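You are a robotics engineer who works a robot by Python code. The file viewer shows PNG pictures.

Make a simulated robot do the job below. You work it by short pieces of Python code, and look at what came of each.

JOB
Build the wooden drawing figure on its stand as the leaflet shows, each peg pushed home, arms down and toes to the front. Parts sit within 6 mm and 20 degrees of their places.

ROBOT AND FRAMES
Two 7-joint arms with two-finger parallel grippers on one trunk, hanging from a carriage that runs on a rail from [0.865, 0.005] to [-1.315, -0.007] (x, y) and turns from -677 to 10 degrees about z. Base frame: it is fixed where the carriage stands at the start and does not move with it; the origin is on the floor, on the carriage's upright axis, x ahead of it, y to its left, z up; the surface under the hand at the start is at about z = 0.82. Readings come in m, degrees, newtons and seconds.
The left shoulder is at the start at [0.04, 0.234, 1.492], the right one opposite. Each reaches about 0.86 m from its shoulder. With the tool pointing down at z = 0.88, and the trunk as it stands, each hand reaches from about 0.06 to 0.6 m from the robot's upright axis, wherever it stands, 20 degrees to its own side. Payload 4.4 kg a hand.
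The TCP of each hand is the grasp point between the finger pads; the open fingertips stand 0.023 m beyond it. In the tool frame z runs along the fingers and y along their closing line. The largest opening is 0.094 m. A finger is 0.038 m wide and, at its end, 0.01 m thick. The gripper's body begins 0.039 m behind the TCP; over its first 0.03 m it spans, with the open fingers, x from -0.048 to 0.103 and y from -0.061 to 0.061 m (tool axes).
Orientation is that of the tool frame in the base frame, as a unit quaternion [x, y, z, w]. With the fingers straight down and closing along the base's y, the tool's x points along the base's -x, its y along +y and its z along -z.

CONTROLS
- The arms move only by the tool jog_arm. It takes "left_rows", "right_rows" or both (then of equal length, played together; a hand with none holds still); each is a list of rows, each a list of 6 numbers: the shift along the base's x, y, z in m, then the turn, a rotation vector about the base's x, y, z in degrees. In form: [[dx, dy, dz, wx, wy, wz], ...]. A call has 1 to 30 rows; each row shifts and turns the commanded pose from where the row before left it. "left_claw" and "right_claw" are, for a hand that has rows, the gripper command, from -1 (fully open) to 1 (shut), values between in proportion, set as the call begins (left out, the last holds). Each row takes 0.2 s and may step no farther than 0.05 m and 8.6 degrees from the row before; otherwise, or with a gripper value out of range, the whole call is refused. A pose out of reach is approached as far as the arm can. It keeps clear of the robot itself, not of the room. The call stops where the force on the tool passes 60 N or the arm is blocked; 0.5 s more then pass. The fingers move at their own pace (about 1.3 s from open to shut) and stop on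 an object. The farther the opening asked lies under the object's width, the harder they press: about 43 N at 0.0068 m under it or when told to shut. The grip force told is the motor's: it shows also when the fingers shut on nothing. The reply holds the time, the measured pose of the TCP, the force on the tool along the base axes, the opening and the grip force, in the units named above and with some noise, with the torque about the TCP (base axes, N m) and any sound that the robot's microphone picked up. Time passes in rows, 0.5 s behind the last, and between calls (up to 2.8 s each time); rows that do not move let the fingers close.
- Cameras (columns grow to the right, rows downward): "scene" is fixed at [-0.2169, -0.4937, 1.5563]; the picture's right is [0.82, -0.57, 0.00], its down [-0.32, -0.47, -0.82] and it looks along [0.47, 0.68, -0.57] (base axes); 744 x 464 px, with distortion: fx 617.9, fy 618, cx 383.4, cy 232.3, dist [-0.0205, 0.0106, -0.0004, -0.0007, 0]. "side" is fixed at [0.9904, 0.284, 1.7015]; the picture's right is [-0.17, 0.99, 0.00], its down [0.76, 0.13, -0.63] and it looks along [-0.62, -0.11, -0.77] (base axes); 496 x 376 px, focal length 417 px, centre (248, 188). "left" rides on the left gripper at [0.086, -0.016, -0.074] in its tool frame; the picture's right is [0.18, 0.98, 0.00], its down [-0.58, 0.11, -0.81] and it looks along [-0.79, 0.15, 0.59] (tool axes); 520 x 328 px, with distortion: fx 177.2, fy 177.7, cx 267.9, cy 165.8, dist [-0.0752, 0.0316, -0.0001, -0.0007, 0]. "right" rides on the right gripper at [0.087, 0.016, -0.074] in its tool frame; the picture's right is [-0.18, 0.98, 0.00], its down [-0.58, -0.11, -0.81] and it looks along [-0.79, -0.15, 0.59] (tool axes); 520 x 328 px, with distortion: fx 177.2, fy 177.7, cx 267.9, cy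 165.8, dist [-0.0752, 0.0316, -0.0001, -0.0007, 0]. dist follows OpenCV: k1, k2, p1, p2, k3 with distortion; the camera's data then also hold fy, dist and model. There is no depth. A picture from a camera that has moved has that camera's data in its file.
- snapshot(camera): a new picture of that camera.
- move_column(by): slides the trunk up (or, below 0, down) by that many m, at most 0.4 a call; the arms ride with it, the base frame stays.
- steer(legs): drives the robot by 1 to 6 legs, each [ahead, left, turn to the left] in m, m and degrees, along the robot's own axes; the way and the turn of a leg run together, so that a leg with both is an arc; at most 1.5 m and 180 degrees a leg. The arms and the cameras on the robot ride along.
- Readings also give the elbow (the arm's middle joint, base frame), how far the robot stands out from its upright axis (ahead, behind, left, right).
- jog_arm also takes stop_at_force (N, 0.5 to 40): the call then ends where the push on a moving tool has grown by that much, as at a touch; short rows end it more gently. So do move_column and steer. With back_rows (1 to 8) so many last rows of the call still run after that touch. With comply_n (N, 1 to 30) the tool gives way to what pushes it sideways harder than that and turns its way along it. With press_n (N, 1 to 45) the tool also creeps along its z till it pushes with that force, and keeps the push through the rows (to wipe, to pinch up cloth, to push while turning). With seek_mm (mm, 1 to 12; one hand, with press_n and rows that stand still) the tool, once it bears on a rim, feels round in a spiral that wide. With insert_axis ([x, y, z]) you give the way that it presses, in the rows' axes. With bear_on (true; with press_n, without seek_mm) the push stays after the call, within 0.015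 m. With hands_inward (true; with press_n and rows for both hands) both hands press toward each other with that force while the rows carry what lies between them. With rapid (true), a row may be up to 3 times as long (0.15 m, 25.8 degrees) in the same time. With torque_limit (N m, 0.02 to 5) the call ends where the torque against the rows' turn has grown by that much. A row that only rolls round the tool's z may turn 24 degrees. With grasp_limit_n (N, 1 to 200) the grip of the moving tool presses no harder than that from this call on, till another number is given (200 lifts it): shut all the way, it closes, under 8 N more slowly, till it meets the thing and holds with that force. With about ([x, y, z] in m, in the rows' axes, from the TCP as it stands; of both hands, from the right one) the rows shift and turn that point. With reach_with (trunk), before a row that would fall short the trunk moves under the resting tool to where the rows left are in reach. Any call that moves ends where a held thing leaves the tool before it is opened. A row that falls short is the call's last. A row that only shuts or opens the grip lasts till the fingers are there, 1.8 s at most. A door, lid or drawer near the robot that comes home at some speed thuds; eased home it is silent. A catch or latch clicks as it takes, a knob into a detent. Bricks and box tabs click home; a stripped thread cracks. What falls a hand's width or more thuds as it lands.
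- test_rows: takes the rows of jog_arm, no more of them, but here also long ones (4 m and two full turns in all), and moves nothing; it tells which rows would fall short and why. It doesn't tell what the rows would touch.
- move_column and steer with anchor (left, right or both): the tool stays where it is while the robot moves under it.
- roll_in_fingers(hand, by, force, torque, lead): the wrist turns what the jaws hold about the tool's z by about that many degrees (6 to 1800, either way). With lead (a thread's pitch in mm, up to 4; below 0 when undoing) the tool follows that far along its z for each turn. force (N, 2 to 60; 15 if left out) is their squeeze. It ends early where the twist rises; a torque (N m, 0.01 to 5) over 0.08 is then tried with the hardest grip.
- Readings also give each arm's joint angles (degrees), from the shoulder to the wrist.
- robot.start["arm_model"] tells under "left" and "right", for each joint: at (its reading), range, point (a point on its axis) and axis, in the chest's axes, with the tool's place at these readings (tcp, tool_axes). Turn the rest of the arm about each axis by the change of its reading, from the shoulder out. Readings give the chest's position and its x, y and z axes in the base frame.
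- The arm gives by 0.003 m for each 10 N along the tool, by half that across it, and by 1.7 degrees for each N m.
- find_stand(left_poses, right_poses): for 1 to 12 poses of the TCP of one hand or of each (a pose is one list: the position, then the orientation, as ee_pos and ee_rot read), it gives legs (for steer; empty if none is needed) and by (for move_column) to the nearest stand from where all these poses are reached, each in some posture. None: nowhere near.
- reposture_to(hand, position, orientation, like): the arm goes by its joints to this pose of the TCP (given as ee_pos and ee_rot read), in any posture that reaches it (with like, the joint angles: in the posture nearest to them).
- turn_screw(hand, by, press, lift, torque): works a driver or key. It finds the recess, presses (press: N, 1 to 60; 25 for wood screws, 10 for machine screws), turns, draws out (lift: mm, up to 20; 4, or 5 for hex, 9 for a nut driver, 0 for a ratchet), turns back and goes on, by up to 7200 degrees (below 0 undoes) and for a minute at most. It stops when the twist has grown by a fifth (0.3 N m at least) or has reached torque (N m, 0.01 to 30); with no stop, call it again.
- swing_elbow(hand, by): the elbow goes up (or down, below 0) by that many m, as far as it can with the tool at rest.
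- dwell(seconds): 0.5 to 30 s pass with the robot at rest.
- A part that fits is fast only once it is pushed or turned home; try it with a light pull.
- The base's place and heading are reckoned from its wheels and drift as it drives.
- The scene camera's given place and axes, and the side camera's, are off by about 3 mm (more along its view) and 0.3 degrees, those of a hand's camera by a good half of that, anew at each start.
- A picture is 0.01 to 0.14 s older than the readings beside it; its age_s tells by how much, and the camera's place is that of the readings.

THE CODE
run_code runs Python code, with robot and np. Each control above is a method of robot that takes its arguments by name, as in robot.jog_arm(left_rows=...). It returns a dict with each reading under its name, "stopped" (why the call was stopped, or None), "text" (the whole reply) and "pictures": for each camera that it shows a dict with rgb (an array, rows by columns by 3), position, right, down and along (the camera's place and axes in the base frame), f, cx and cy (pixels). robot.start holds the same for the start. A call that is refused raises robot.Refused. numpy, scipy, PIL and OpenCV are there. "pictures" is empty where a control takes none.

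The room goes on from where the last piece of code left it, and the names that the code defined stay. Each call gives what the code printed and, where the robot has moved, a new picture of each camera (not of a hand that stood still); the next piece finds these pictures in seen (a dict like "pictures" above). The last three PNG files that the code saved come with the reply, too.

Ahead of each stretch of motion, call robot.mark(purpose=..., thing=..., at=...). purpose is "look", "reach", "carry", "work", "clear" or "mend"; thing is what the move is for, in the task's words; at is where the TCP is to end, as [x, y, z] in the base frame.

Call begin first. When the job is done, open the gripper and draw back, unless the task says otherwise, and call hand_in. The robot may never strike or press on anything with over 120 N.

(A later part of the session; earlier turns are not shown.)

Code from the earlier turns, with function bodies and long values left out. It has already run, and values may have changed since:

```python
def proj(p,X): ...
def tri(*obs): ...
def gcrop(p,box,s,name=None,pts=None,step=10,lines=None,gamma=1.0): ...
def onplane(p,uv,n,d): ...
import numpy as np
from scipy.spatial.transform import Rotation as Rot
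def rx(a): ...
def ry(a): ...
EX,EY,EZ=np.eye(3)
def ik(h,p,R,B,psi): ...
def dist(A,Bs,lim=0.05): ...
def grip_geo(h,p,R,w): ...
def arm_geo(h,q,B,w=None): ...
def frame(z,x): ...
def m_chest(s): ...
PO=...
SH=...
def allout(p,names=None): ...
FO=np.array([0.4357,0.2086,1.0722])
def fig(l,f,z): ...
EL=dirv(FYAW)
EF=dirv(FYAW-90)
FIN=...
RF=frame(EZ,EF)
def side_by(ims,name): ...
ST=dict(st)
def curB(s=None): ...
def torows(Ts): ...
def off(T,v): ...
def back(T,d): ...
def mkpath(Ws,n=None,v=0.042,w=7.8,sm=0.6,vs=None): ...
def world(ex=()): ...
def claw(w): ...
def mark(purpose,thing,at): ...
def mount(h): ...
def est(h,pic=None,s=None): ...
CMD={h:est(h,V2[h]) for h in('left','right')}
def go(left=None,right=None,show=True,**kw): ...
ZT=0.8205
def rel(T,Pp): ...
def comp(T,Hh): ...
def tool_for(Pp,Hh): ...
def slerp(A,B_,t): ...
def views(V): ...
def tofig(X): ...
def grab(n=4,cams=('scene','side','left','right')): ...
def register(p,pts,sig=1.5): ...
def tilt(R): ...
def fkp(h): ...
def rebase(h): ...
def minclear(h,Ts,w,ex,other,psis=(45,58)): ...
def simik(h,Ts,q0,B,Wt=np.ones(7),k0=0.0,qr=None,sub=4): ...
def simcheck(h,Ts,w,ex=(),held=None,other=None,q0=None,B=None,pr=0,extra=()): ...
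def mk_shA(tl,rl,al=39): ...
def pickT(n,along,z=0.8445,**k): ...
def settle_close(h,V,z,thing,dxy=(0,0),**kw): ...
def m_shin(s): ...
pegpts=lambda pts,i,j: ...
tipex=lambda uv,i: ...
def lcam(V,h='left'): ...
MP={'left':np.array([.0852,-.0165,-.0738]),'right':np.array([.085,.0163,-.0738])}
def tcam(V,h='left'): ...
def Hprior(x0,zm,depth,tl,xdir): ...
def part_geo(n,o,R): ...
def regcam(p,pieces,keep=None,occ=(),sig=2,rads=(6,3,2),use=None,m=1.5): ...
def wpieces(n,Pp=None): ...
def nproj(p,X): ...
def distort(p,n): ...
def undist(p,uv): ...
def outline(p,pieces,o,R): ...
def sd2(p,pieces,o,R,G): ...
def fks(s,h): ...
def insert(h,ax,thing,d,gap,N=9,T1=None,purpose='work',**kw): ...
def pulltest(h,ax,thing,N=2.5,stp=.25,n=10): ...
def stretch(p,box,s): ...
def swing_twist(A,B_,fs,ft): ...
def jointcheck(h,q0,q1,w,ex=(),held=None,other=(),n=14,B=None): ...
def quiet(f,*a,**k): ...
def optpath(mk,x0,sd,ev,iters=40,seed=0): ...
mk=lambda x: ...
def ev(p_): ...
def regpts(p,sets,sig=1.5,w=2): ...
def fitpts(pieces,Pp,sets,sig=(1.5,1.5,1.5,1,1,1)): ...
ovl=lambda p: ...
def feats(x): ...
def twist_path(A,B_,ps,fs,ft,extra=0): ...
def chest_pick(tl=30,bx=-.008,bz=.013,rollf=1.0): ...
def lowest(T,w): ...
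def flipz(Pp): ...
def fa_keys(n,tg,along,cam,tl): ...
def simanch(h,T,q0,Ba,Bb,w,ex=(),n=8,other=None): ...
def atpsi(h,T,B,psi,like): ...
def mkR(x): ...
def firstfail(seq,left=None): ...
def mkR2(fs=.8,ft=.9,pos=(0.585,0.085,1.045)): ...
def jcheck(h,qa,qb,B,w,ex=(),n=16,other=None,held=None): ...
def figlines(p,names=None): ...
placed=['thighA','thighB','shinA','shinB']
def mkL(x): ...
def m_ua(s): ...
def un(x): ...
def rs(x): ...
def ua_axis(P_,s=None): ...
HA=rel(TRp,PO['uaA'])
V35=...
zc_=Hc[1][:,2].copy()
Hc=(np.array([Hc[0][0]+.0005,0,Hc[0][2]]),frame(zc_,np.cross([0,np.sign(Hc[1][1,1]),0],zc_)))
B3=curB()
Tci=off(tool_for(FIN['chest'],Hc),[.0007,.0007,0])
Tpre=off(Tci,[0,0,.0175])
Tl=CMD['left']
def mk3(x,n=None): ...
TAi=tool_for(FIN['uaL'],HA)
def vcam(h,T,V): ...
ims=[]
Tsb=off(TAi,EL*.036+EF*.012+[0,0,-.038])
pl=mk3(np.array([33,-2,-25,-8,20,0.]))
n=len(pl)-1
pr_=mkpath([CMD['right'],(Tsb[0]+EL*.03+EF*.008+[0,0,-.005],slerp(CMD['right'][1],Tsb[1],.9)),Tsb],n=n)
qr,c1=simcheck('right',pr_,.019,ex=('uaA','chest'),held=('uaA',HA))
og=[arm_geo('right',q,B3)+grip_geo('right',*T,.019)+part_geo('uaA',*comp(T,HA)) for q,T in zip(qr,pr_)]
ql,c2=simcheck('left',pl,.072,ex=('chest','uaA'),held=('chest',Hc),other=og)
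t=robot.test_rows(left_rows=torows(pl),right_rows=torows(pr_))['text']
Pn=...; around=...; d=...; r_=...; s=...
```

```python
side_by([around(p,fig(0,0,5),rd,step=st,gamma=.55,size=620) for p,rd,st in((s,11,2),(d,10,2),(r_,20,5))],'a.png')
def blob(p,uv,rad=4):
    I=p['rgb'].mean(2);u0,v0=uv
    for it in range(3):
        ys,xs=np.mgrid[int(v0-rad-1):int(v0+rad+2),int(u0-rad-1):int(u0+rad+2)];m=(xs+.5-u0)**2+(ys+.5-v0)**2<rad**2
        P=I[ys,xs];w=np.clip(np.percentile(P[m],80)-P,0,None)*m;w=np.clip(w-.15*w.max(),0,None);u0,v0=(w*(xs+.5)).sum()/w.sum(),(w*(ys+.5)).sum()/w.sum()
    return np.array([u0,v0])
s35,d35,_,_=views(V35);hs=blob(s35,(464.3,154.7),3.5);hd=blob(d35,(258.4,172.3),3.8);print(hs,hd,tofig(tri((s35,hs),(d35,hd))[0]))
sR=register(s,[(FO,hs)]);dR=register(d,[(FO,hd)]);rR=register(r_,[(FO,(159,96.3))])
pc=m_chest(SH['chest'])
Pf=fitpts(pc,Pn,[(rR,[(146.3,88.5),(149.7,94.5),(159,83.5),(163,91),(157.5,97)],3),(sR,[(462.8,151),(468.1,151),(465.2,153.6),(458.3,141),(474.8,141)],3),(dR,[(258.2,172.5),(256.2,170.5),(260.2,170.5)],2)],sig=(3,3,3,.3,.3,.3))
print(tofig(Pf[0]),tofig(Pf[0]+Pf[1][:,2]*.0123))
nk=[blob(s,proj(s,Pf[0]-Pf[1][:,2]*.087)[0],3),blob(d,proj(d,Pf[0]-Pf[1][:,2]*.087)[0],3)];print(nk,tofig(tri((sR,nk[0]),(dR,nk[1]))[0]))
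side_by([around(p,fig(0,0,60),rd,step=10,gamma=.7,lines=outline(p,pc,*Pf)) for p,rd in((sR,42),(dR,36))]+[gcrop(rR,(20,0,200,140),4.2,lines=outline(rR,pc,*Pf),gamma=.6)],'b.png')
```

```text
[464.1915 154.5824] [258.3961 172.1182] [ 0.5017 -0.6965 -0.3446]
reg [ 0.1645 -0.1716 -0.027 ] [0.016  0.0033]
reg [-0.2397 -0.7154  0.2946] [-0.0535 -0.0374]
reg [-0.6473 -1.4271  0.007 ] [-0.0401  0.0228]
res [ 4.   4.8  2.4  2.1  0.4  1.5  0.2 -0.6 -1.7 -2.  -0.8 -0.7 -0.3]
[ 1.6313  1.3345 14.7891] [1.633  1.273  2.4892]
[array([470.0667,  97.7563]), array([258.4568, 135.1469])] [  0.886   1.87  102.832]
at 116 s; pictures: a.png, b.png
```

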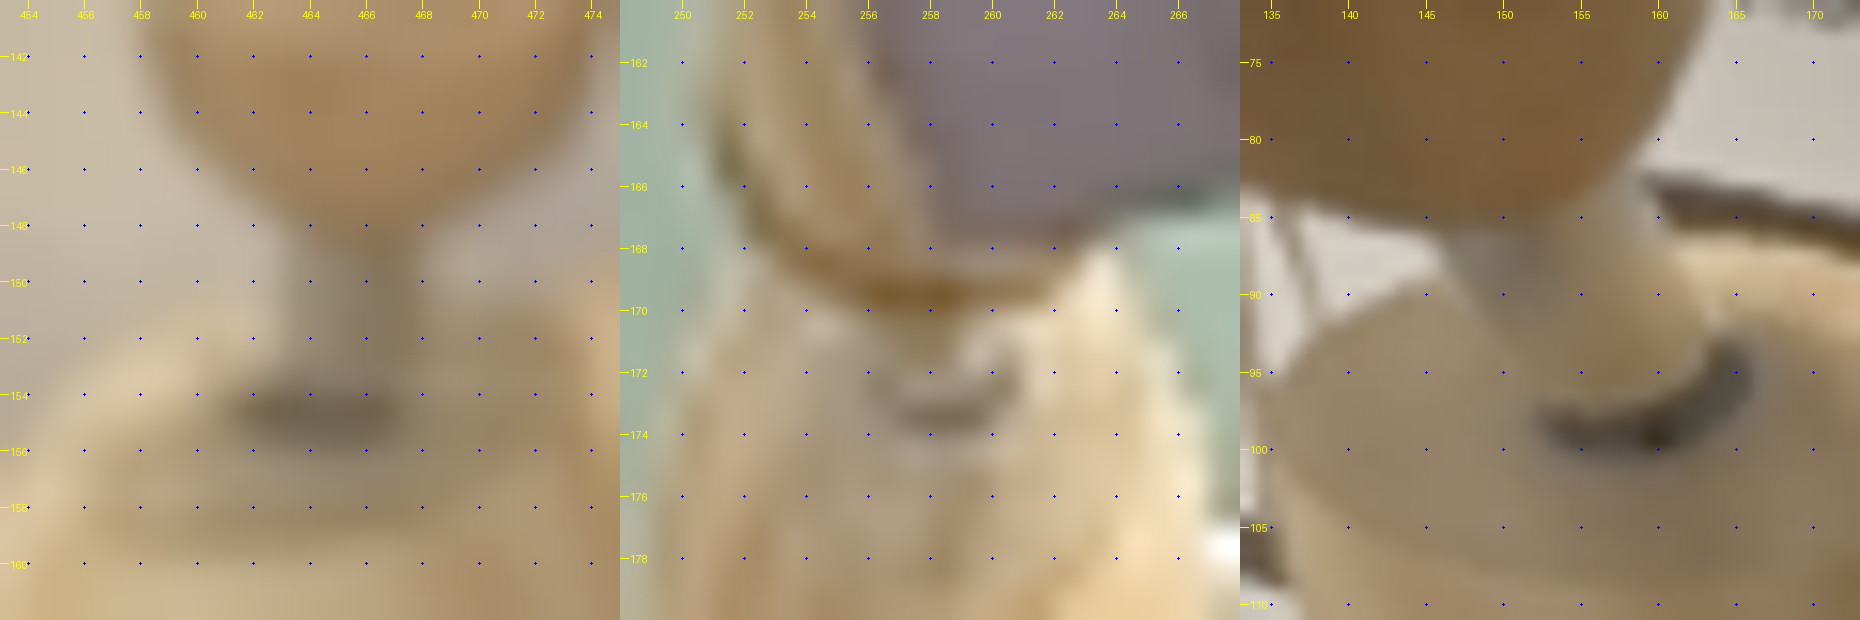

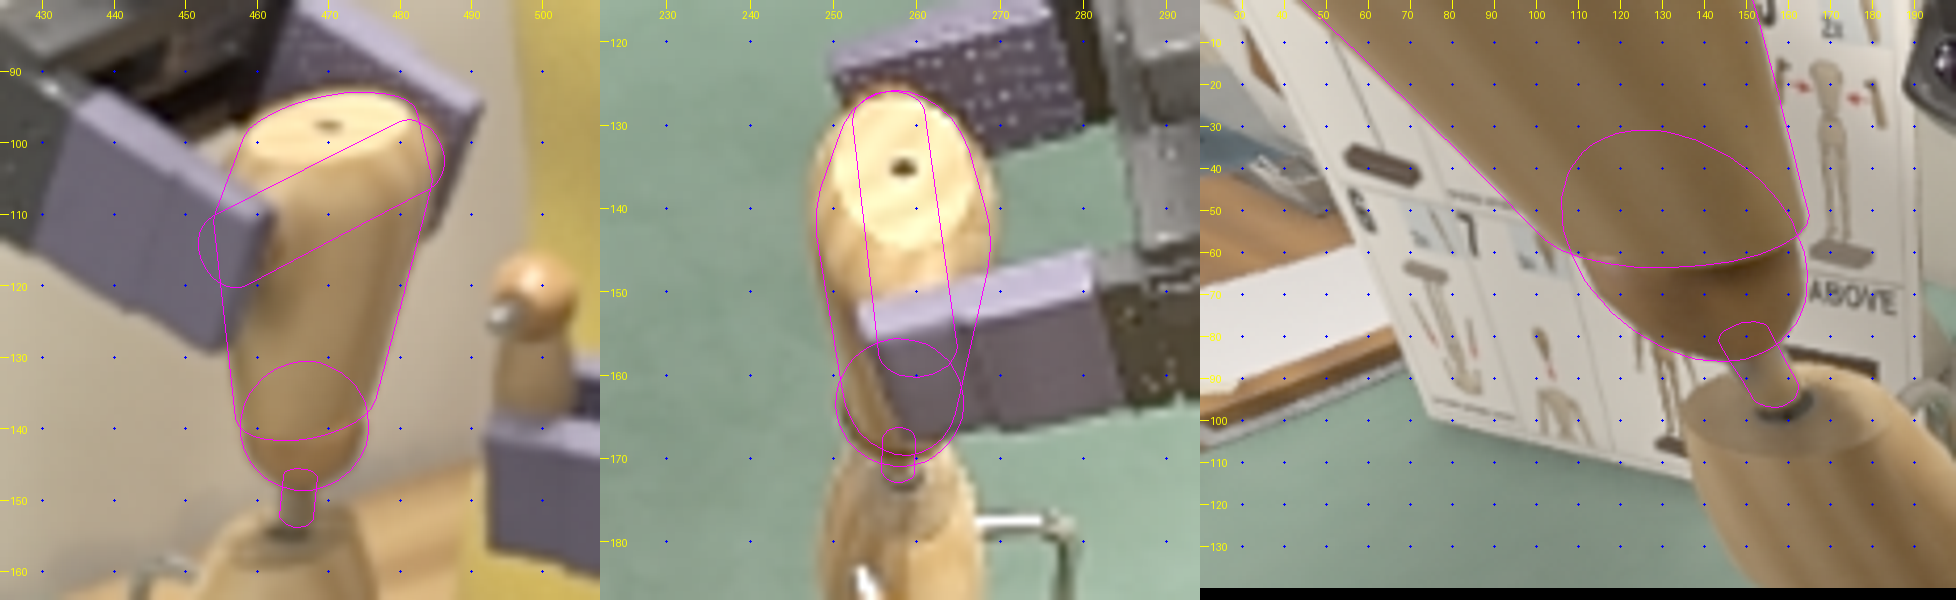

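```python
r=insert('left',-EZ,'chest',-EL*.0012-EF*.0014,3.0,N=10)
V37=grab(5)
s,d,_,_=views(V37);r_=lcam(V37,'right');rR=dict(rR,rgb=r_['rgb']);sR=dict(sR,rgb=s['rgb']);dR=dict(dR,rgb=d['rgb'])
LL=lambda p:figlines(p)+outline(p,pc,*FIN['chest'])
side_by([around(p,fig(0,0,40),rd,step=10,gamma=.7,lines=LL(p)) for p,rd in((sR,42),(dR,36))]+[around(rR,fig(0,0,10),40,gamma=.6,lines=LL(rR))],'b.png')
```

```text
t 118.8 stopped: stopped in row 12 (left hand): the force on the tool changed by as much as was asked; the commanded pose now lies on the row's line, as far along as the tool got
  left [0.4328, 0.2228, 1.1433] cmd [0.4328 0.2228 1.1433] dR [-0. -0. -0.] F [0.6, 0.1, 0.7] T [0.0, -0.03, 0.05] w 0.0717 43.0 
      q [-53.1, 23.1, 3.7, 108.5, 108.1, -66.7, -121.6] E [0.141, 0.3809, 1.392] psi 15.7
  right [0.5345, 0.2085, 1.0641] cmd [0.5351 0.2069 1.0624] dR [ 0.1 -0.1  0.3] F [-0.1, 0.5, -0.5] T [-0.01, 0.01, -0.02] w 0.0182 42.7 
      q [6.4, -8.8, -53.8, 49.3, 99.8, -66.8, 48.1] E [0.4608, -0.1504, 1.2646] psi 49.2
  left joints allow a turn about the tool's z of: [50.0, -330.0] | stands out: [0.32, 0.295, 0.449, 0.3] | chest position: [0.3602, 0.0024, 1.6248] | heard: snap | stopped in row 12 (left hand): the force on the tool changed by as much as was asked; the commanded pose now lies on the row's line, as far along as the tool got
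travel 14.9 expected 15.3, force along -0.7
at 119 s; pictures: scene, left, side, b.png
```

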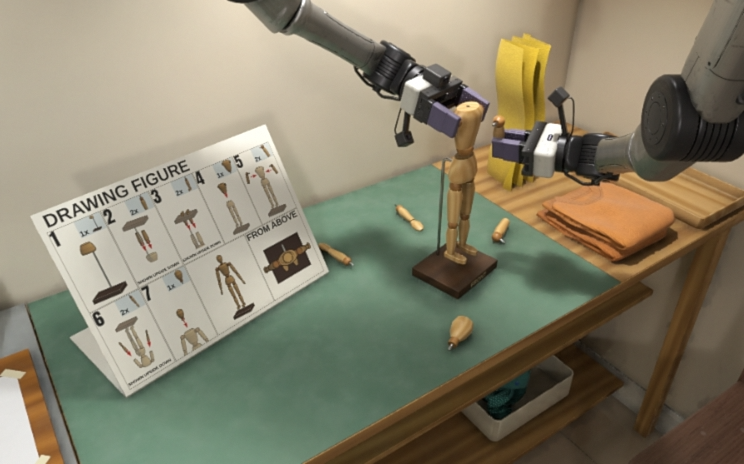

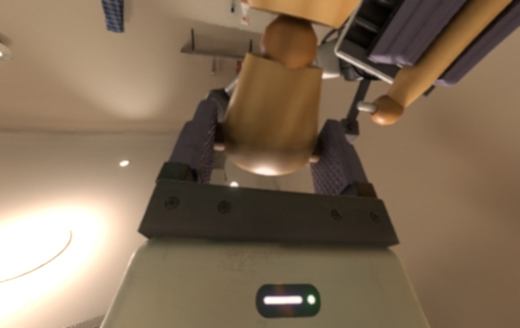

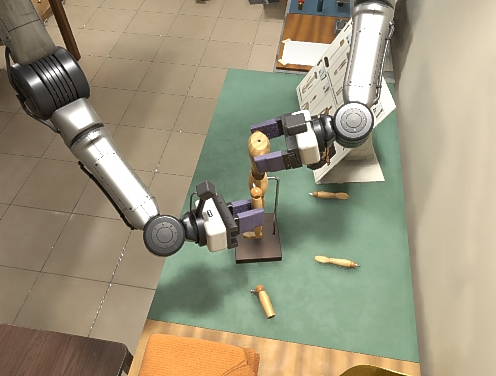

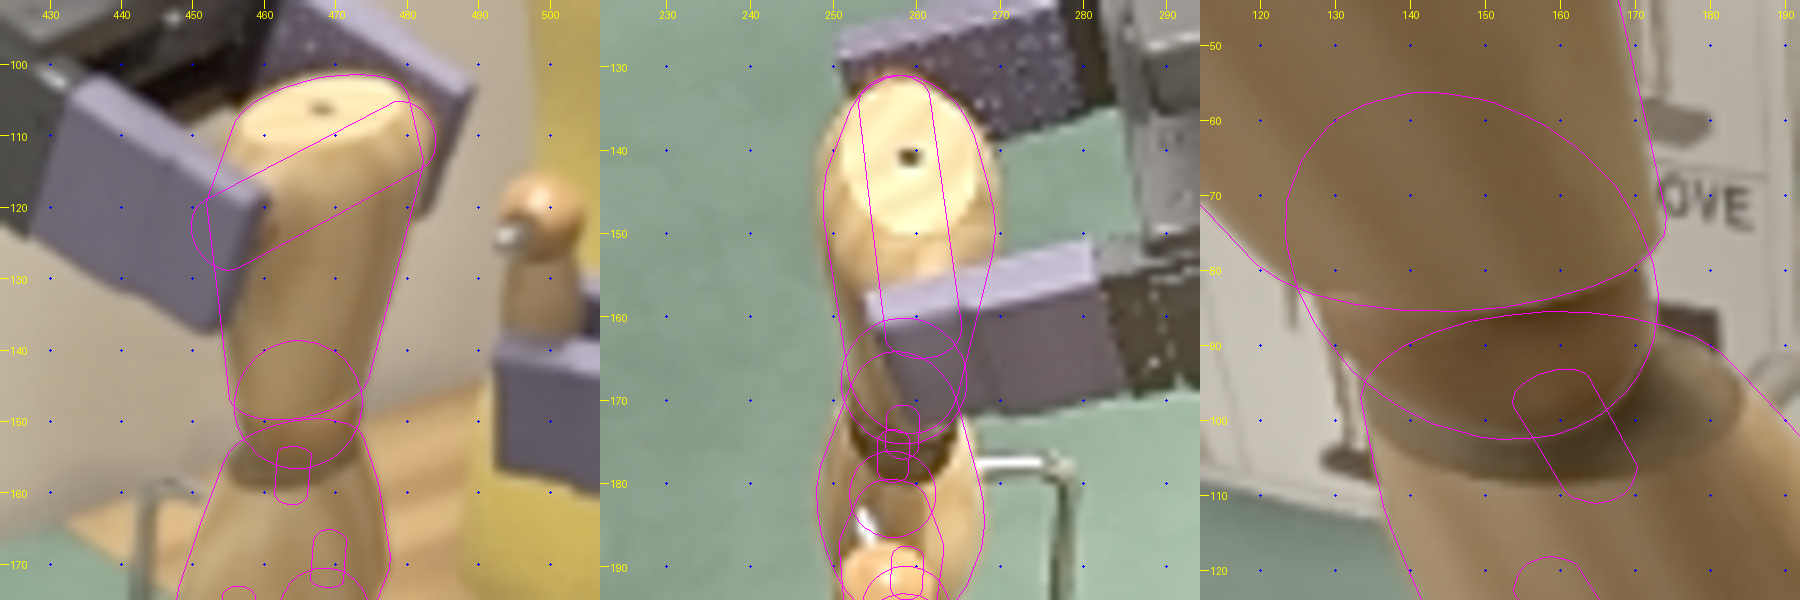

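```python
ok=pulltest('left',-EZ,'chest',N=2.5,n=8);print(ok)
V38=grab(4)
r_=lcam(V38,'right');rR=dict(rR,rgb=r_['rgb'])
around(rR,fig(0,0,10),40,gamma=.6,lines=LL(rR)).save('a.png')
print(ST['left_ee_pos'],CMD['left'][0],ST['left_contact_force'],ST['left_ft_torque'])
```

```text
pull: stopped in row 6 (left hand): the force on the tool changed by as much as was asked; the commanded pose now lies on the row's line, as far along as the tool got | F [-0.4, -0.5, -0.3] moved -0.1 dt 1.7000000000000028 []
True
[0.4328, 0.2227, 1.1433] [0.4328 0.2228 1.1434] [-0.4, -0.5, -0.3] [0.0, -0.02, 0.15]
at 120 s; pictures: scene, side, a.png
```

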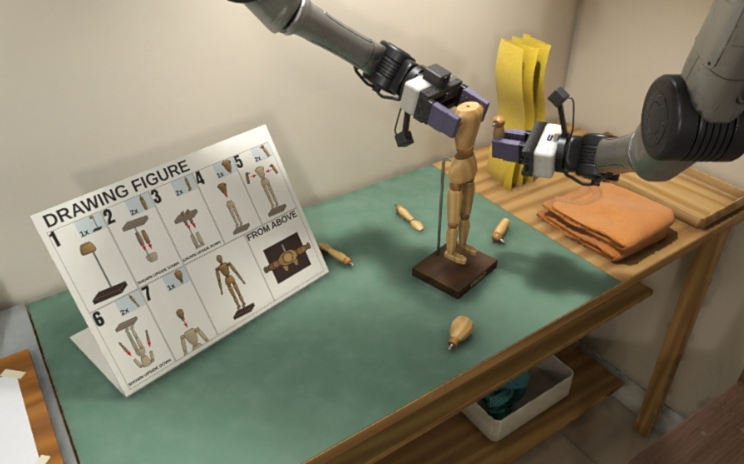

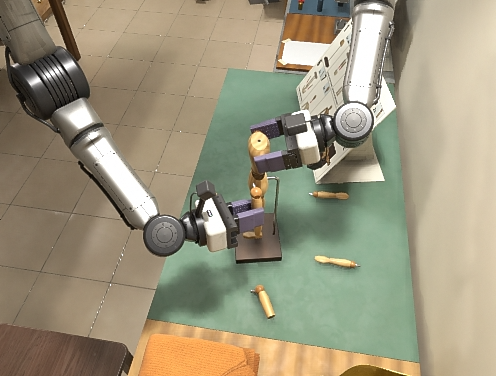

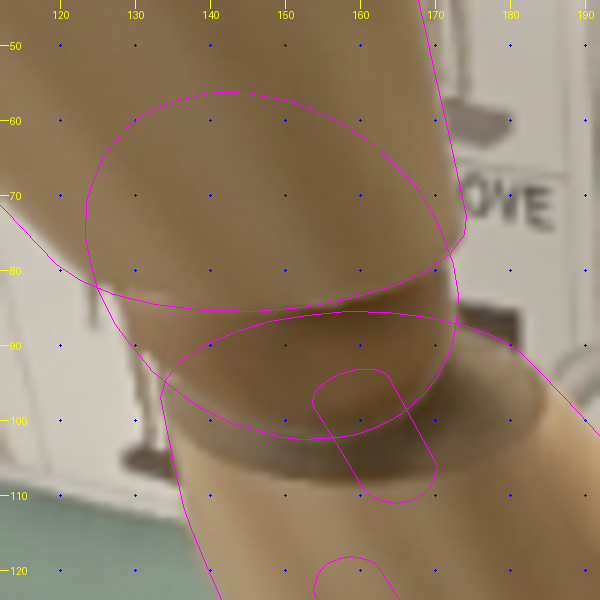

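```python
PO['chest']=FIN['chest'];placed.append('chest')
def ua_pick(n,along,z=.847,tilt=0,roll=0):
    c,dv=ua_axis(PO[n]);c=c+dv*along*1e-3
    T=frame(-EZ,-dv)@ry(np.radians(tilt))@rx(np.radians(roll));return c+T[:,2]*(z-c[2])/T[2,2],T
def rightgeo(T=None,q=None,w=.019,held=True):
    T=T or est('right');q=ST['right_joint angles'] if q is None else q
    return arm_geo('right',q,curB())+grip_geo('right',*T,w)+(part_geo('uaA',*comp(T,HA)) if held else [])
oth=rightgeo();B3=curB();Wd=world(('uaA','uaB'))
for tl,ro in((0,0),(0,-3),(0,5),(15,0),(25,0),(35,0)):
    z=ZT+.001+.023*np.cos(np.radians(tl))+.019*np.sin(np.radians(tl));T=ua_pick('uaB',44.5,z,tl,ro);print('tilt',tl,'roll',ro,T[0],T[1][:,2])
    for ps in(20,40,60,80):
        qs=ik('left',*T,B3,ps)
        if not qs: print('far');continue
        q=qs[0];g=arm_geo('left',q,B3)+grip_geo('left',*T,.036);print('   ',ps,np.round(q).astype(int),dist(g,oth,.1),dist(g,Wd,.1))
```

```text
tilt 0 roll 0 [0.6116 0.261  0.8445] [ 0.  0. -1.]
    20 [ -4  10 -18  53  11 -46  39] (-0.0051, 'fore', 'tip') (0.0109, 'fore', 'chest')
    40 [ -1  17 -37  53  20 -44  52] (0.0088, 'fore', 'tip') (0.0424, 'fore', 'chest')
    60 [  6  23 -57  53  28 -40  65] (0.0196, 'fore', 'tip') (0.0435, 'pod', 'shirt')
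    80 [ 14  26 -79  53  35 -35  78] (0.02, 'wrist', 'rail') (0.0435, 'pod', 'shirt')
tilt 0 roll -3 [0.6119 0.2604 0.8445] [-0.0252  0.0459 -0.9986]
    20 [ -4   9 -18  52   7 -48  42] (-0.0114, 'fore', 'tip') (0.0056, 'fore', 'chest')
    40 [  0  17 -37  52  17 -46  54] (0.004, 'fore', 'tip') (0.0374, 'fore', 'chest')
    60 [  7  22 -57  52  26 -43  67] (0.0147, 'wrist', 'rail') (0.0418, 'pod', 'shirt')
    80 [ 15  25 -79  52  34 -38  79] (0.0146, 'wrist', 'rail') (0.0418, 'pod', 'shirt')
tilt 0 roll 5 [0.611  0.2621 0.8445] [ 0.042  -0.0764 -0.9962]
    20 [ -5  11 -17  54  18 -43  34] (0.0056, 'fore', 'tip') (0.0199, 'fore', 'chest')
    40 [ -1  19 -36  54  26 -39  47] (0.017, 'fore', 'tip') (0.0441, 'cam', 'thighB')
    60 [  5  24 -57  54  32 -35  61] (0.0259, 'fore', 'tip') (0.0441, 'cam', 'thighB')
    80 [ 14  28 -79  54  37 -29  76] (0.0308, 'wrist', 'rail') (0.0441, 'cam', 'thighB')
tilt 15 roll 0 [0.6159 0.2633 0.8486] [-0.2268 -0.1246 -0.9659]
    20 [  2  11 -17  45  25 -58  28] (0.0192, 'fore', 'tip') (0.0279, 'pod', 'shirt')
    40 [  6  17 -37  45  39 -53  37] (0.0381, 'fore', 'tip') (0.0279, 'pod', 'shirt')
    60 [ 11  22 -58  45  53 -48  44] (0.0491, 'cam', 'pod') (0.0279, 'pod', 'shirt')
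    80 [ 18  24 -79  45  67 -41  50] (0.0491, 'cam', 'pod') (0.0279, 'pod', 'shirt')
tilt 25 roll 0 [0.6197 0.2655 0.8504] [-0.3704 -0.2035 -0.9063]
    20 [ 10  10 -18  32  33 -63  21] (0.0384, 'fore', 'tip') (0.0179, 'pod', 'shirt')
    40 [ 13  14 -38  32  50 -59  26] (0.0431, 'cam', 'pod') (0.0179, 'pod', 'shirt')
    60 [ 16  18 -58  32  67 -54  30] (0.0431, 'cam', 'pod') (0.0179, 'pod', 'shirt')
    80 [ 21  19 -79  32  85 -48  32] (0.0431, 'cam', 'pod') (0.0179, 'pod', 'shirt')
tilt 35 roll 0 [0.6243 0.268  0.8512] [-0.5027 -0.2761 -0.8192]
far
far
far
far
at 120 s; pictures: none, as the robot has not moved
```

```python
TL0=CMD['left'];Lb=back(TL0,.045);qb=simik('left',[TL0,Lb],ST['left_joint angles'],B3)[-1]
tl=8;zB=ZT+.001+.023*np.cos(np.radians(tl))+.019*np.sin(np.radians(tl));TBp=ua_pick('uaB',43,zB+.0025,tl,1);TBg=ua_pick('uaB',43,zB,tl,1)
HB=rel(TBg,PO['uaB']);print(ua_axis(HB))
YS,ZSH=36.7,69.5
FIN['uaR']=(fig(-YS,0,ZSH),FIN['uaR'][1]);FIN['uaL']=(fig(YS,0,ZSH),FIN['uaL'][1])
TBi=tool_for(FIN['uaR'],HB);print(tofig(TBi[0]),TBi[1].T)
def mk4(x):
    Ws,tw=twist_path(Lb[1],TBp[1],[np.array((0.49,0.33,1.09))+x[:3]*1e-3,np.array((0.58,0.32,.98))+x[3:6]*1e-3,TBp[0]+[0,.003,.035]],np.array([.33,.7,1])+np.r_[x[6:8],0]/100,np.array([.33,.7,1])+np.r_[x[8:10],0]/100,0)
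    return mkpath([Lb]+Ws+[TBp],vs=[.04,.04,.04,.016])
for x in([0]*10,[0,0,0,0,0,0,15,15,-15,-15],[0,0,0,0,0,0,-10,-10,10,10]):
    p=mk4(np.array(x,float));q4,_=simcheck('left',p[:-3],.083,ex=('uaA',),q0=qb,other=oth,pr=3)
q4=simik('left',mk4(np.zeros(10)),qb,B3)
TBpre=off(TBi,-EL*.018)
def mk5(x):
    Ws,tw=twist_path(TBp[1],TBi[1],[np.array((0.54,0.34,.98))+x[:3]*1e-3,np.array((0.41,0.33,1.07))+x[3:6]*1e-3,back(TBpre,.035)[0]+x[10:13]*1e-3],np.array([.3,.7,1])+np.r_[x[6:8],0]/100,np.array([.3,.7,1])+np.r_[x[8:10],0]/100,0)
    return mkpath([TBg,off(TBg,[0,.005,.035])]+Ws+[TBpre],vs=[.025,.042,.042,.04,.016])
for x in([0]*13,[0,0,0,0,0,0,15,15,-15,-15,0,0,0]):
    p=mk5(np.array(x,float));q5,_=simcheck('left',p[2:-2],.02,ex=('uaA','uaB'),q0=q4[-1],other=oth,held=('uaB',HB),pr=3)
```

```text
(array([0.0427, 0.0001, 0.0217]), array([-0.9931, -0.0021, -0.1175]))
[-62.9106 -15.1668  26.6786] [[ 0.1201  0.142   0.9826]
 [-0.781  -0.5975  0.1818]
 [ 0.6129 -0.7892  0.0392]]
left n 18 step 0.023 7.8 err 0.0000 maxdq 11 minmargin 10 min|q6| 52 qend [ -7  13 -15  64  20 -60  33] psi 19 
    grip (0.0249, 'tip', 'chest', 2) arm (0.0315, 'fore', 'chest', 18) part (9,) other (0.0169, 'bracket', 'uaA', 17)
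[[ -56   26    9  108  113  -70 -124]
 [ -53   30    7  106  108  -63 -105]
 [ -46   37    2  103   98  -57  -77]
 [ -36   38   -6   98   81  -52  -44]
 [ -24   33  -12   90   61  -57  -14]
 [ -16   23  -15   80   39  -60   12]
 [  -7   13  -15   64   20  -60   33]]
left n 19 step 0.023 7.8 err 0.0000 maxdq 11 minmargin 10 min|q6| 56 qend [ -8   5  -1  64  11 -63  23] psi 3 
    grip (0.0248, 'tip', 'chest', 2) arm (-0.001, 'fore', 'chest', 19) part (9,) other (0.0023, 'fore', 'tip', 19)
[[ -56   26    9  108  113  -70 -124]
 [ -53   31    7  109  102  -61 -106]
 [ -46   38    2  108   81  -56  -75]
 [ -35   33   -4  102   59  -59  -45]
 [ -23   25   -7   92   40  -67  -21]
 [ -17   16   -6   82   27  -67   -2]
 [ -10    7   -2   69   14  -65   18]]
left n 19 step 0.024 7.6 err 0.0000 maxdq 11 minmargin 10 min|q6| 49 qend [ -5  18 -25  64  26 -57  40] psi 31 
    grip (0.025, 'tip', 'chest', 3) arm (0.0401, 'elbow', 'wall', 10) part (9,) other (0.0166, 'cam', 'uaA', 17)
[[ -56   26    9  108  113  -70 -124]
 [ -53   29    7  105  112  -66 -107]
 [ -47   35    3  101  109  -61  -82]
 [ -39   39   -4   96  101  -54  -55]
 [ -28   39  -14   90   83  -49  -22]
 [ -17   33  -21   82   60  -52    9]
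 [  -8   22  -25   70   32  -57   35]]
left n 19 step 0.027 7.8 err 0.0256 maxdq 18 minmargin 13 min|q6| 53 qend [-53  -1  19  83 120 -90  45] psi -16 
    grip (0.0353, 'tip', 'chest', 19) arm (0.0197, 'fore', 'chest', 0) part (0.0139, 'uaB peg', 'chest', 19) other (0.0029, 'cam', 'uaA', 2)
[[ -2  10 -15  51  19 -53  31]
 [-20  17  -3  80  37 -61  35]
 [-32  17  10  90  58 -60  35]
 [-40  14  18  92  80 -66  34]
 [-47  10  25  91  98 -73  35]
 [-51   5  24  88 111 -83  39]
 [-53   0  20  82 120 -91  44]]
left n 20 step 0.025 7.8 err 0.0259 maxdq 18 minmargin 11 min|q6| 53 qend [-55   7   9  83 130 -83  40] psi -3 
    grip (0.0356, 'tip', 'chest', 20) arm (0.0197, 'fore', 'chest', 0) part (0.0142, 'uaB peg', 'chest', 20) other (0.0074, 'fore', 'tip', 0)
[[ -2  10 -15  51  19 -53  31]
 [-20  19  -5  78  45 -55  23]
 [-31  20   7  83  78 -55   5]
 [-39  18  15  83  99 -65   4]
 [-45  14  19  82 115 -77   8]
 [-50  12  17  82 123 -82  21]
 [-54   9  12  82 129 -84  35]]
at 120 s; pictures: none, as the robot has not moved
```

```python
import time
tl=5;zB=ZT+.001+.023*np.cos(np.radians(tl))+.019*np.sin(np.radians(tl));TBp=ua_pick('uaB',44,zB+.003,tl,0);TBg=ua_pick('uaB',44,zB,tl,0)
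plen=lambda p:sum(np.linalg.norm(b[0]-a[0]) for a,b in zip(p[:-1],p[1:]))
def ev4(p):
    qs=simik('left',p[:4],qb,B3,sub=2);qs,c=quiet(simcheck,'left',p[3:],.04,ex=('uaA','uaB'),q0=qs[-1],other=oth)
    return min(c,.032)-.03*plen(p)-.0004*len(p)-.001*max(0,35-np.abs(qs[:,5]).min())
t0=time.time()
x4=optpath(mk4,[0,10,-15,5,15,-25,-15,-18,12,12],np.array([10,10,10,10,10,10,5,5,5,5.]),ev4,iters=60);print(time.time()-t0)
p4=mk4(x4);q4,_=simcheck('left',p4,.04,ex=('uaA','uaB'),q0=qb,other=oth,pr=3);print(plen(p4),np.linalg.norm(p4[-1][0]-p4[0][0]))
```

```text
opt [-28.564  39.122  -5.29   42.015  46.278 -47.183 -15.118 -31.859  18.74   29.511] 0.001080087441115903
9.565112113952637
left n 24 step 0.032 7.8 err 0.0000 maxdq 16 minmargin 10 min|q6| 42 qend [  3  20 -45  53  31 -46  52] psi 48 
    grip (0.0212, 'tip', 'chest', 0) arm (0.0359, 'elbow', 'wall', 9) part (9,) other (0.0257, 'fore', 'tip', 24)
[[ -56   26    9  108  113  -70 -124]
 [ -54   29    8  103  114  -68 -108]
 [ -50   35    6   96  116  -65  -87]
 [ -42   40    0   87  115  -63  -65]
 [ -24   38  -11   73  110  -58  -40]
 [  -6   33  -21   53  102  -57  -19]
 [  -4   34  -37   65   70  -42   20]
 [   0   26  -44   65   31  -51   54]
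 [   3   20  -45   53   31  -46   52]]
0.48733041862946996 0.36017807741713637
at 120 s; pictures: none, as the robot has not moved
```

```python
for x in([-10,15,-10,15,20,-35,-15,-25,15,22],[-10,10,-5,15,15,-40,-15,-25,15,25],[-5,15,-15,20,15,-45,-15,-20,15,25],[0,10,-10,25,15,-40,-12,-18,15,25],[0,15,-10,30,20,-40,-12,-18,15,25]):
    p=mk4(np.array(x,float));print(x,round(plen(p),3));qs=simik('left',p[:4],qb,B3);q4,_=simcheck('left',p[3:],.05,ex=('uaA','uaB'),q0=qs[-1],other=oth)
```

```text
[-10, 15, -10, 15, 20, -35, -15, -25, 15, 22] 0.428
left n 20 step 0.027 7.8 err 0.0000 maxdq 15 minmargin 13 min|q6| 43 qend [  1  18 -37  53  27 -48  47] psi 40 
    grip (0.0292, 'tip', 'chest', 0) arm (0.046, 'elbow', 'wall', 6) part (9,) other (0.0202, 'fore', 'tip', 20)
[-10, 10, -5, 15, 15, -40, -15, -25, 15, 25] 0.423
left n 20 step 0.027 7.8 err 0.0000 maxdq 15 minmargin 13 min|q6| 43 qend [  1  18 -38  53  27 -47  48] psi 41 
    grip (0.0282, 'tip', 'chest', 0) arm (0.0458, 'elbow', 'wall', 5) part (9,) other (0.021, 'fore', 'tip', 20)
[-5, 15, -15, 20, 15, -45, -15, -20, 15, 25] 0.426
left n 20 step 0.025 7.8 err 0.0000 maxdq 15 minmargin 14 min|q6| 44 qend [  1  18 -37  53  27 -48  47] psi 41 
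    grip (0.0285, 'tip', 'chest', 0) arm (0.0478, 'elbow', 'wall', 5) part (9,) other (0.0204, 'fore', 'tip', 20)
[0, 10, -10, 25, 15, -40, -12, -18, 15, 25] 0.425
left n 20 step 0.025 7.6 err 0.0000 maxdq 14 minmargin 13 min|q6| 46 qend [  0  17 -35  53  26 -48  46] psi 39 
    grip (0.0264, 'tip', 'chest', 0) arm (0.0442, 'elbow', 'wall', 6) part (9,) other (0.0191, 'fore', 'tip', 20)
[0, 15, -10, 30, 20, -40, -12, -18, 15, 25] 0.434
left n 20 step 0.025 7.6 err 0.0000 maxdq 14 minmargin 13 min|q6| 46 qend [  1  18 -36  53  26 -48  47] psi 39 
    grip (0.0278, 'tip', 'chest', 0) arm (0.0424, 'elbow', 'wall', 6) part (9,) other (0.0196, 'fore', 'tip', 20)
at 120 s; pictures: none, as the robot has not moved
```

```python
def clear(h,T1,w,thing,fr=(0,0,.12,.4,.72,.92,1),**kw):
    T0=CMD[h];p=[(T0[0]+(T1[0]-T0[0])*f,T0[1]) for f in fr]
    mark('clear',thing,T1[0]);return go(**{h:p,h+'_claw':claw(w)},**kw)
def reest(V,hs=('left','right')):
    for h in hs:
        e=est(h,V[h]);e=((e[0]*3+fkp(h))/4,e[1]);print(h,'off',e[0]-CMD[h][0],np.degrees(Rot.from_matrix(e[1]@CMD[h][1].T).as_rotvec()));CMD[h]=e
r=clear('left',Lb,.083,'chest')
V39=grab(6);reest(V39)
s,d,_,_=views(V39);l=lcam(V39);r_=lcam(V39,'right')
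side_by([around(p,fig(0,0,50),rd,step=10,gamma=.7,lines=figlines(p)) for p,rd in((s,42),(d,36))]+[gcrop(l,(200,0,350,150),4,lines=figlines(l),gamma=.6)],'a.png')
```

```text
t 122.5 stopped: None
  left [0.4204, 0.2645, 1.1532] cmd [0.4221 0.265  1.1548] dR [-0.  -0.  -0.4] F [-0.5, 0.7, 0.5] T [0.0, -0.04, -0.03] w 0.0831 0.0 
      q [-55.8, 25.7, 8.7, 107.5, 112.6, -70.5, -123.8] E [0.1423, 0.4011, 1.411] psi 14.9
  right [0.5343, 0.2083, 1.064] cmd [0.5351 0.2069 1.0624] dR [ 0.2 -0.   0.2] F [1.0, -0.3, 0.3] T [-0.01, 0.0, 0.0] w 0.0182 43.5 
      q [6.4, -8.8, -53.7, 49.2, 99.8, -66.8, 48.1] E [0.4608, -0.1504, 1.2646] psi 49.1
  left joints allow a turn about the tool's z of: [50.0, -330.0] | stands out: [0.32, 0.299, 0.476, 0.3] | chest position: [0.3602, 0.0024, 1.6249]
left off [-0.0011  0.0001 -0.0013] [ 0.0937 -0.0342 -0.4195]
right off [-0.0002  0.002   0.0023] [ 0.1788 -0.0506  0.1906]
at 122 s; pictures: scene, left, side, a.png
```

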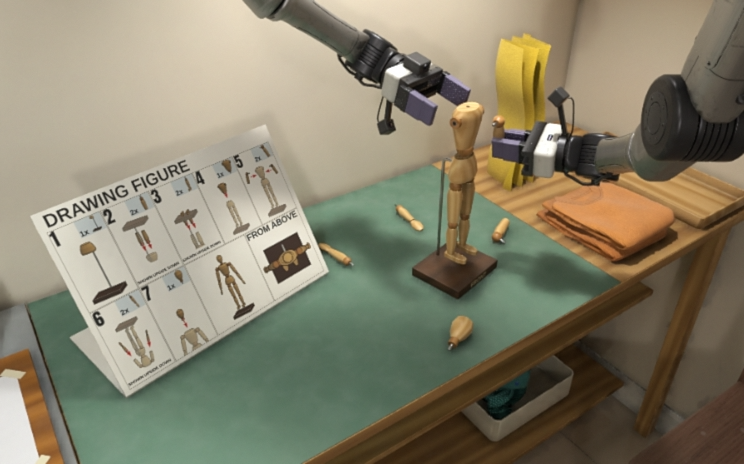

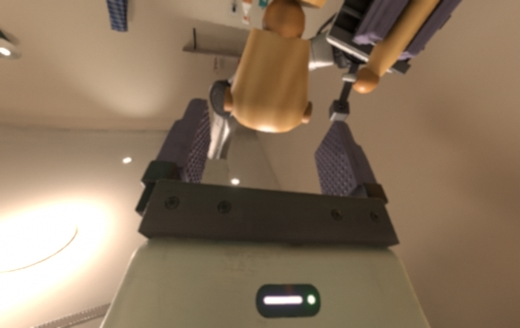

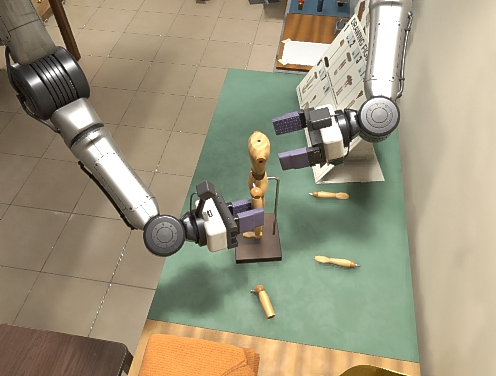

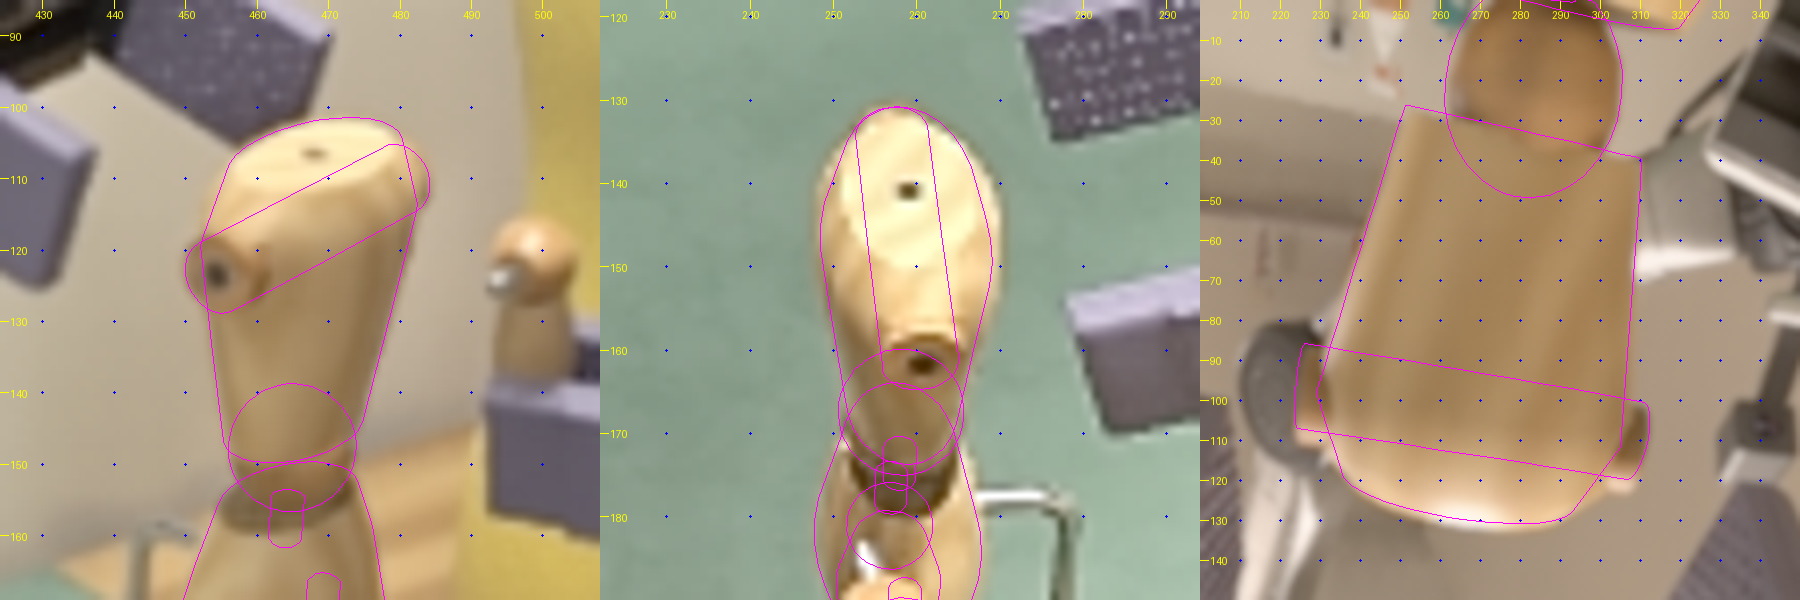

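```python
s39,d39,_,_=views(V39)
HP={'sN':blob(s39,(468,106.5),3),'dN':blob(d39,(259,141),3),'sR':blob(s39,(454.3,123.4),2.8),'dL':blob(d39,(260.6,161.7),2.6)};print(HP)
sR=register(s39,[(FO,hs)]);dR=register(d39,[(FO,hd)])
print('neck',tofig(tri((sR,HP['sN']),(dR,HP['dN']))[0]))
print('R hole',tofig(onplane(sR,HP['sR'],EL,EL@fig(-YS,0,0))),'L hole',tofig(onplane(dR,HP['dL'],EL,EL@fig(YS,0,0))))
Lb=CMD['left'];p4=mk4(np.array([-10,10,-5,15,15,-40,-15,-25,15,25.]));oth=rightgeo(CMD['right'])
q4,c=simcheck('left',p4,.05,ex=('uaA','uaB'),other=oth);print(quiet(simcheck,'left',p4[:6],.083,ex=('uaA','uaB'),other=oth)[1],quiet(simcheck,'left',p4,.036,ex=('uaA',),other=oth)[1],lowest(p4[-1],.036))
t=robot.test_rows(left_rows=torows(p4))['text'];print(t)
if t.startswith('every') and c>.015:
    mark('reach','upper arm',TBg[0]);r=go(left=p4,left_claw=claw(.036))
    V40=grab(6);print(est('left',V40['left'])[0],fkp('left'))
    l=lcam(V40);gcrop(l,(190,20,360,200),5.5,'a.png',lines=allout(l,['uaB']),gamma=.7)
```

```text
{'sN': array([468.0386, 106.6637]), 'dN': array([259.0484, 140.9718]), 'sR': array([454.397 , 123.5984]), 'dL': array([260.8853, 161.7683])}
reg [ 0.1645 -0.1716 -0.027 ] [0.016  0.0033]
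reg [-0.2397 -0.7154  0.2946] [-0.0535 -0.0374]
neck [-0.0629  0.2017 87.2118]
R hole [-36.7      0.5684  69.9274] L hole [36.7    -0.1022 69.847 ]
left n 24 step 0.025 7.5 err 0.0009 maxdq 14 minmargin 10 min|q6| 44 qend [  1  18 -37  53  27 -48  47] psi 41 
    grip (0.0217, 'tip', 'chest', 0) arm (0.0459, 'elbow', 'wall', 9) part (9,) other (0.0197, 'fore', 'tip', 24)
0.0272 0.0056 0.0040000000000000036
every row is in reach
t 127.6 stopped: None
  left [0.6111, 0.2612, 0.8499] cmd [0.6126 0.2615 0.8491] dR [ 0.   0.2 -0. ] F [0.6, -1.9, -0.2] T [-0.02, 0.0, -0.01] w 0.0357 0.1 
      q [0.9, 18.8, -38.2, 53.5, 27.6, -47.9, 47.8] E [0.4253, 0.3382, 1.2647] psi 41.9
  right [0.5344, 0.2084, 1.064] cmd [0.535  0.2089 1.0647] dR [ 0.  -0.2 -0. ] F [0.9, -0.8, -1.1] T [-0.02, 0.04, 0.03] w 0.0182 43.2 
      q [6.4, -8.8, -53.8, 49.3, 99.8, -66.8, 48.1] E [0.4608, -0.1504, 1.2646] psi 49.2
  left joints allow a turn about the tool's z of: [280.0, -70.0] | stands out: [0.321, 0.094, 0.416, 0.3] | chest position: [0.3603, 0.0024, 1.6248]
[0.6113 0.2614 0.8506] [0.6108 0.262  0.8506]
at 128 s; pictures: scene, left, side, a.png
```

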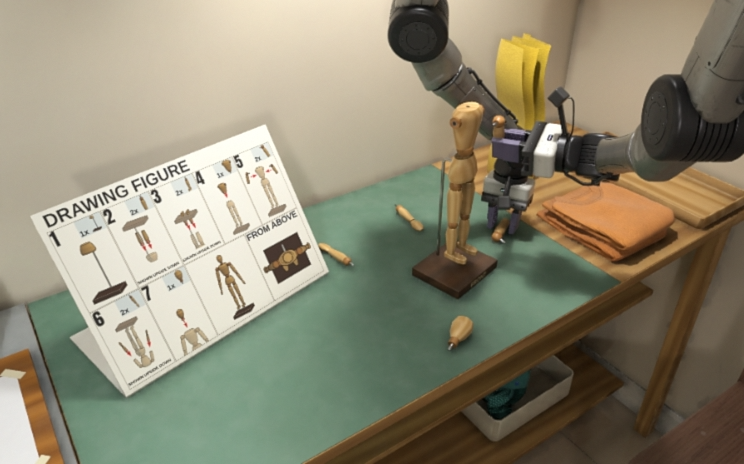

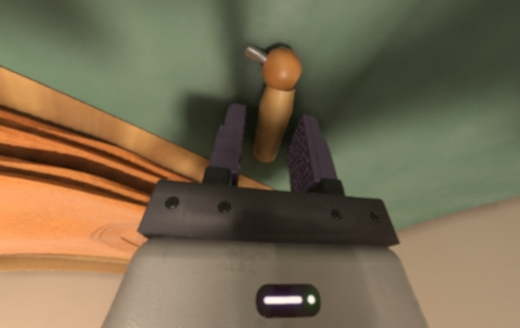

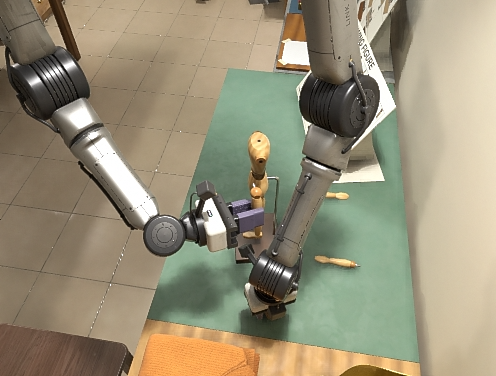

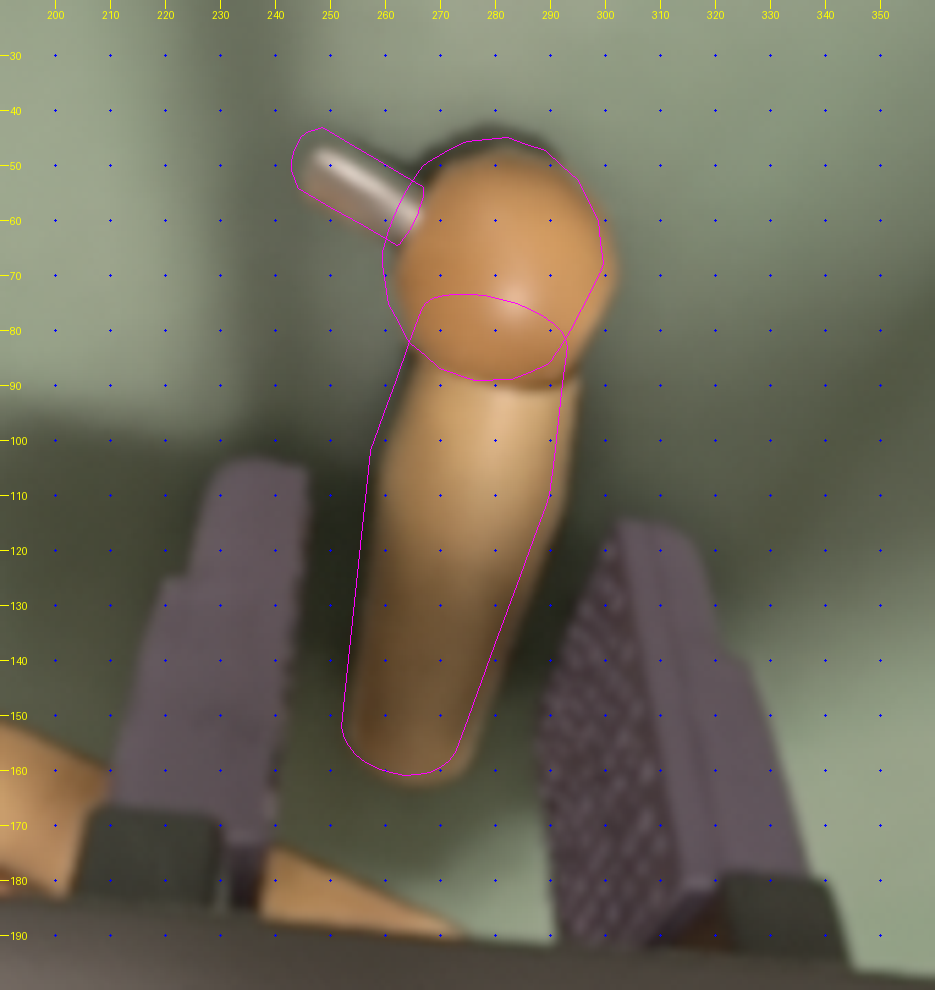

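```python
l=lcam(V40)
pB2=[(282,47.8),(272,50.5),(262,70),(264,80),(293,51.5),(300,60),(302.3,69),(264.5,88),(259.5,103),(257.7,120),(256,138),(254.5,153),(260,161),(267,162.5),(274,160),(279,147),(286,129),(293,111),(295,95),(248,55.5),(256,60.5),(245,50)]
Pq=fitpts(m_ua(SH['ua']),PO['uaB'],[(l,pB2,2)],sig=(2,2,.7,1,1,1.5));Te=est('left',V40['left'])
c,dv=ua_axis(rel(Te,Pq));print(c,dv,c+dv*.044,Pq[0]-PO['uaB'][0])
T=((Te[0]*3+fkp('left'))/4,CMD['left'][1]);yy=(c+dv*.035)[1]
T2=(T[0]+T[1]@np.array([c[0]-.044,yy,0]),T[1]);T2[0][2]=zB+.0002;print(T2[0]-T[0],lowest(T2,.03))
mark('reach','upper arm',T2[0]);r=go(left=[T,T2,T2,T2,T2,T2],left_claw=1)
V41=grab(6);HB=rel(T2,Pq)
tc=tcam(V41);gcrop(tc,(220,20,330,180),6.2,'a.png',lines=outline(tc,m_ua(SH['ua']),*HB),gamma=.7)
```

```text
res [-1.3 -0.1 -0.1  0.9 -1.5 -0.4  0.7  1.5  0.7  0.2 -0.2 -0.4  0.1  0.1  0.4 -0.3  0.3  1.4  1.5 -2.5 -1.9  1.6]
[0.0422 0.0007 0.0223] [-0.9974  0.0096 -0.0715] [-0.0017  0.0011  0.0191] [-0.0002  0.0015  0.0007]
[ 0.0011  0.0018 -0.0044] 0.0011999999999999789
t 128.7 stopped: None
  left [0.6127, 0.2639, 0.8462] cmd [0.6123 0.2633 0.8463] dR [ 0.   0.3 -0. ] F [0.2, 0.6, 0.0] T [0.02, 0.02, 0.01] w 0.0184 42.9 
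      q [1.6, 18.3, -38.2, 51.5, 28.1, -47.0, 46.9] E [0.435, 0.3364, 1.2653] psi 41.7
  right [0.5344, 0.2085, 1.064] cmd [0.535  0.2089 1.0647] dR [ 0.  -0.2 -0. ] F [0.7, 0.6, 0.0] T [0.0, -0.02, 0.05] w 0.0182 43.1 
      q [6.4, -8.8, -53.8, 49.3, 99.8, -66.8, 48.1] E [0.4608, -0.1504, 1.2646] psi 49.2
  left_mean force: [0.02, 0.42, 0.4] | right_mean force: [0.21, 0.01, -0.26] | left joints allow a turn about the tool's z of: [280.0, -80.0] | stands out: [0.322, 0.094, 0.412, 0.3] | chest position: [0.3602, 0.0025, 1.6248]
at 129 s; pictures: scene, left, side, a.png
```

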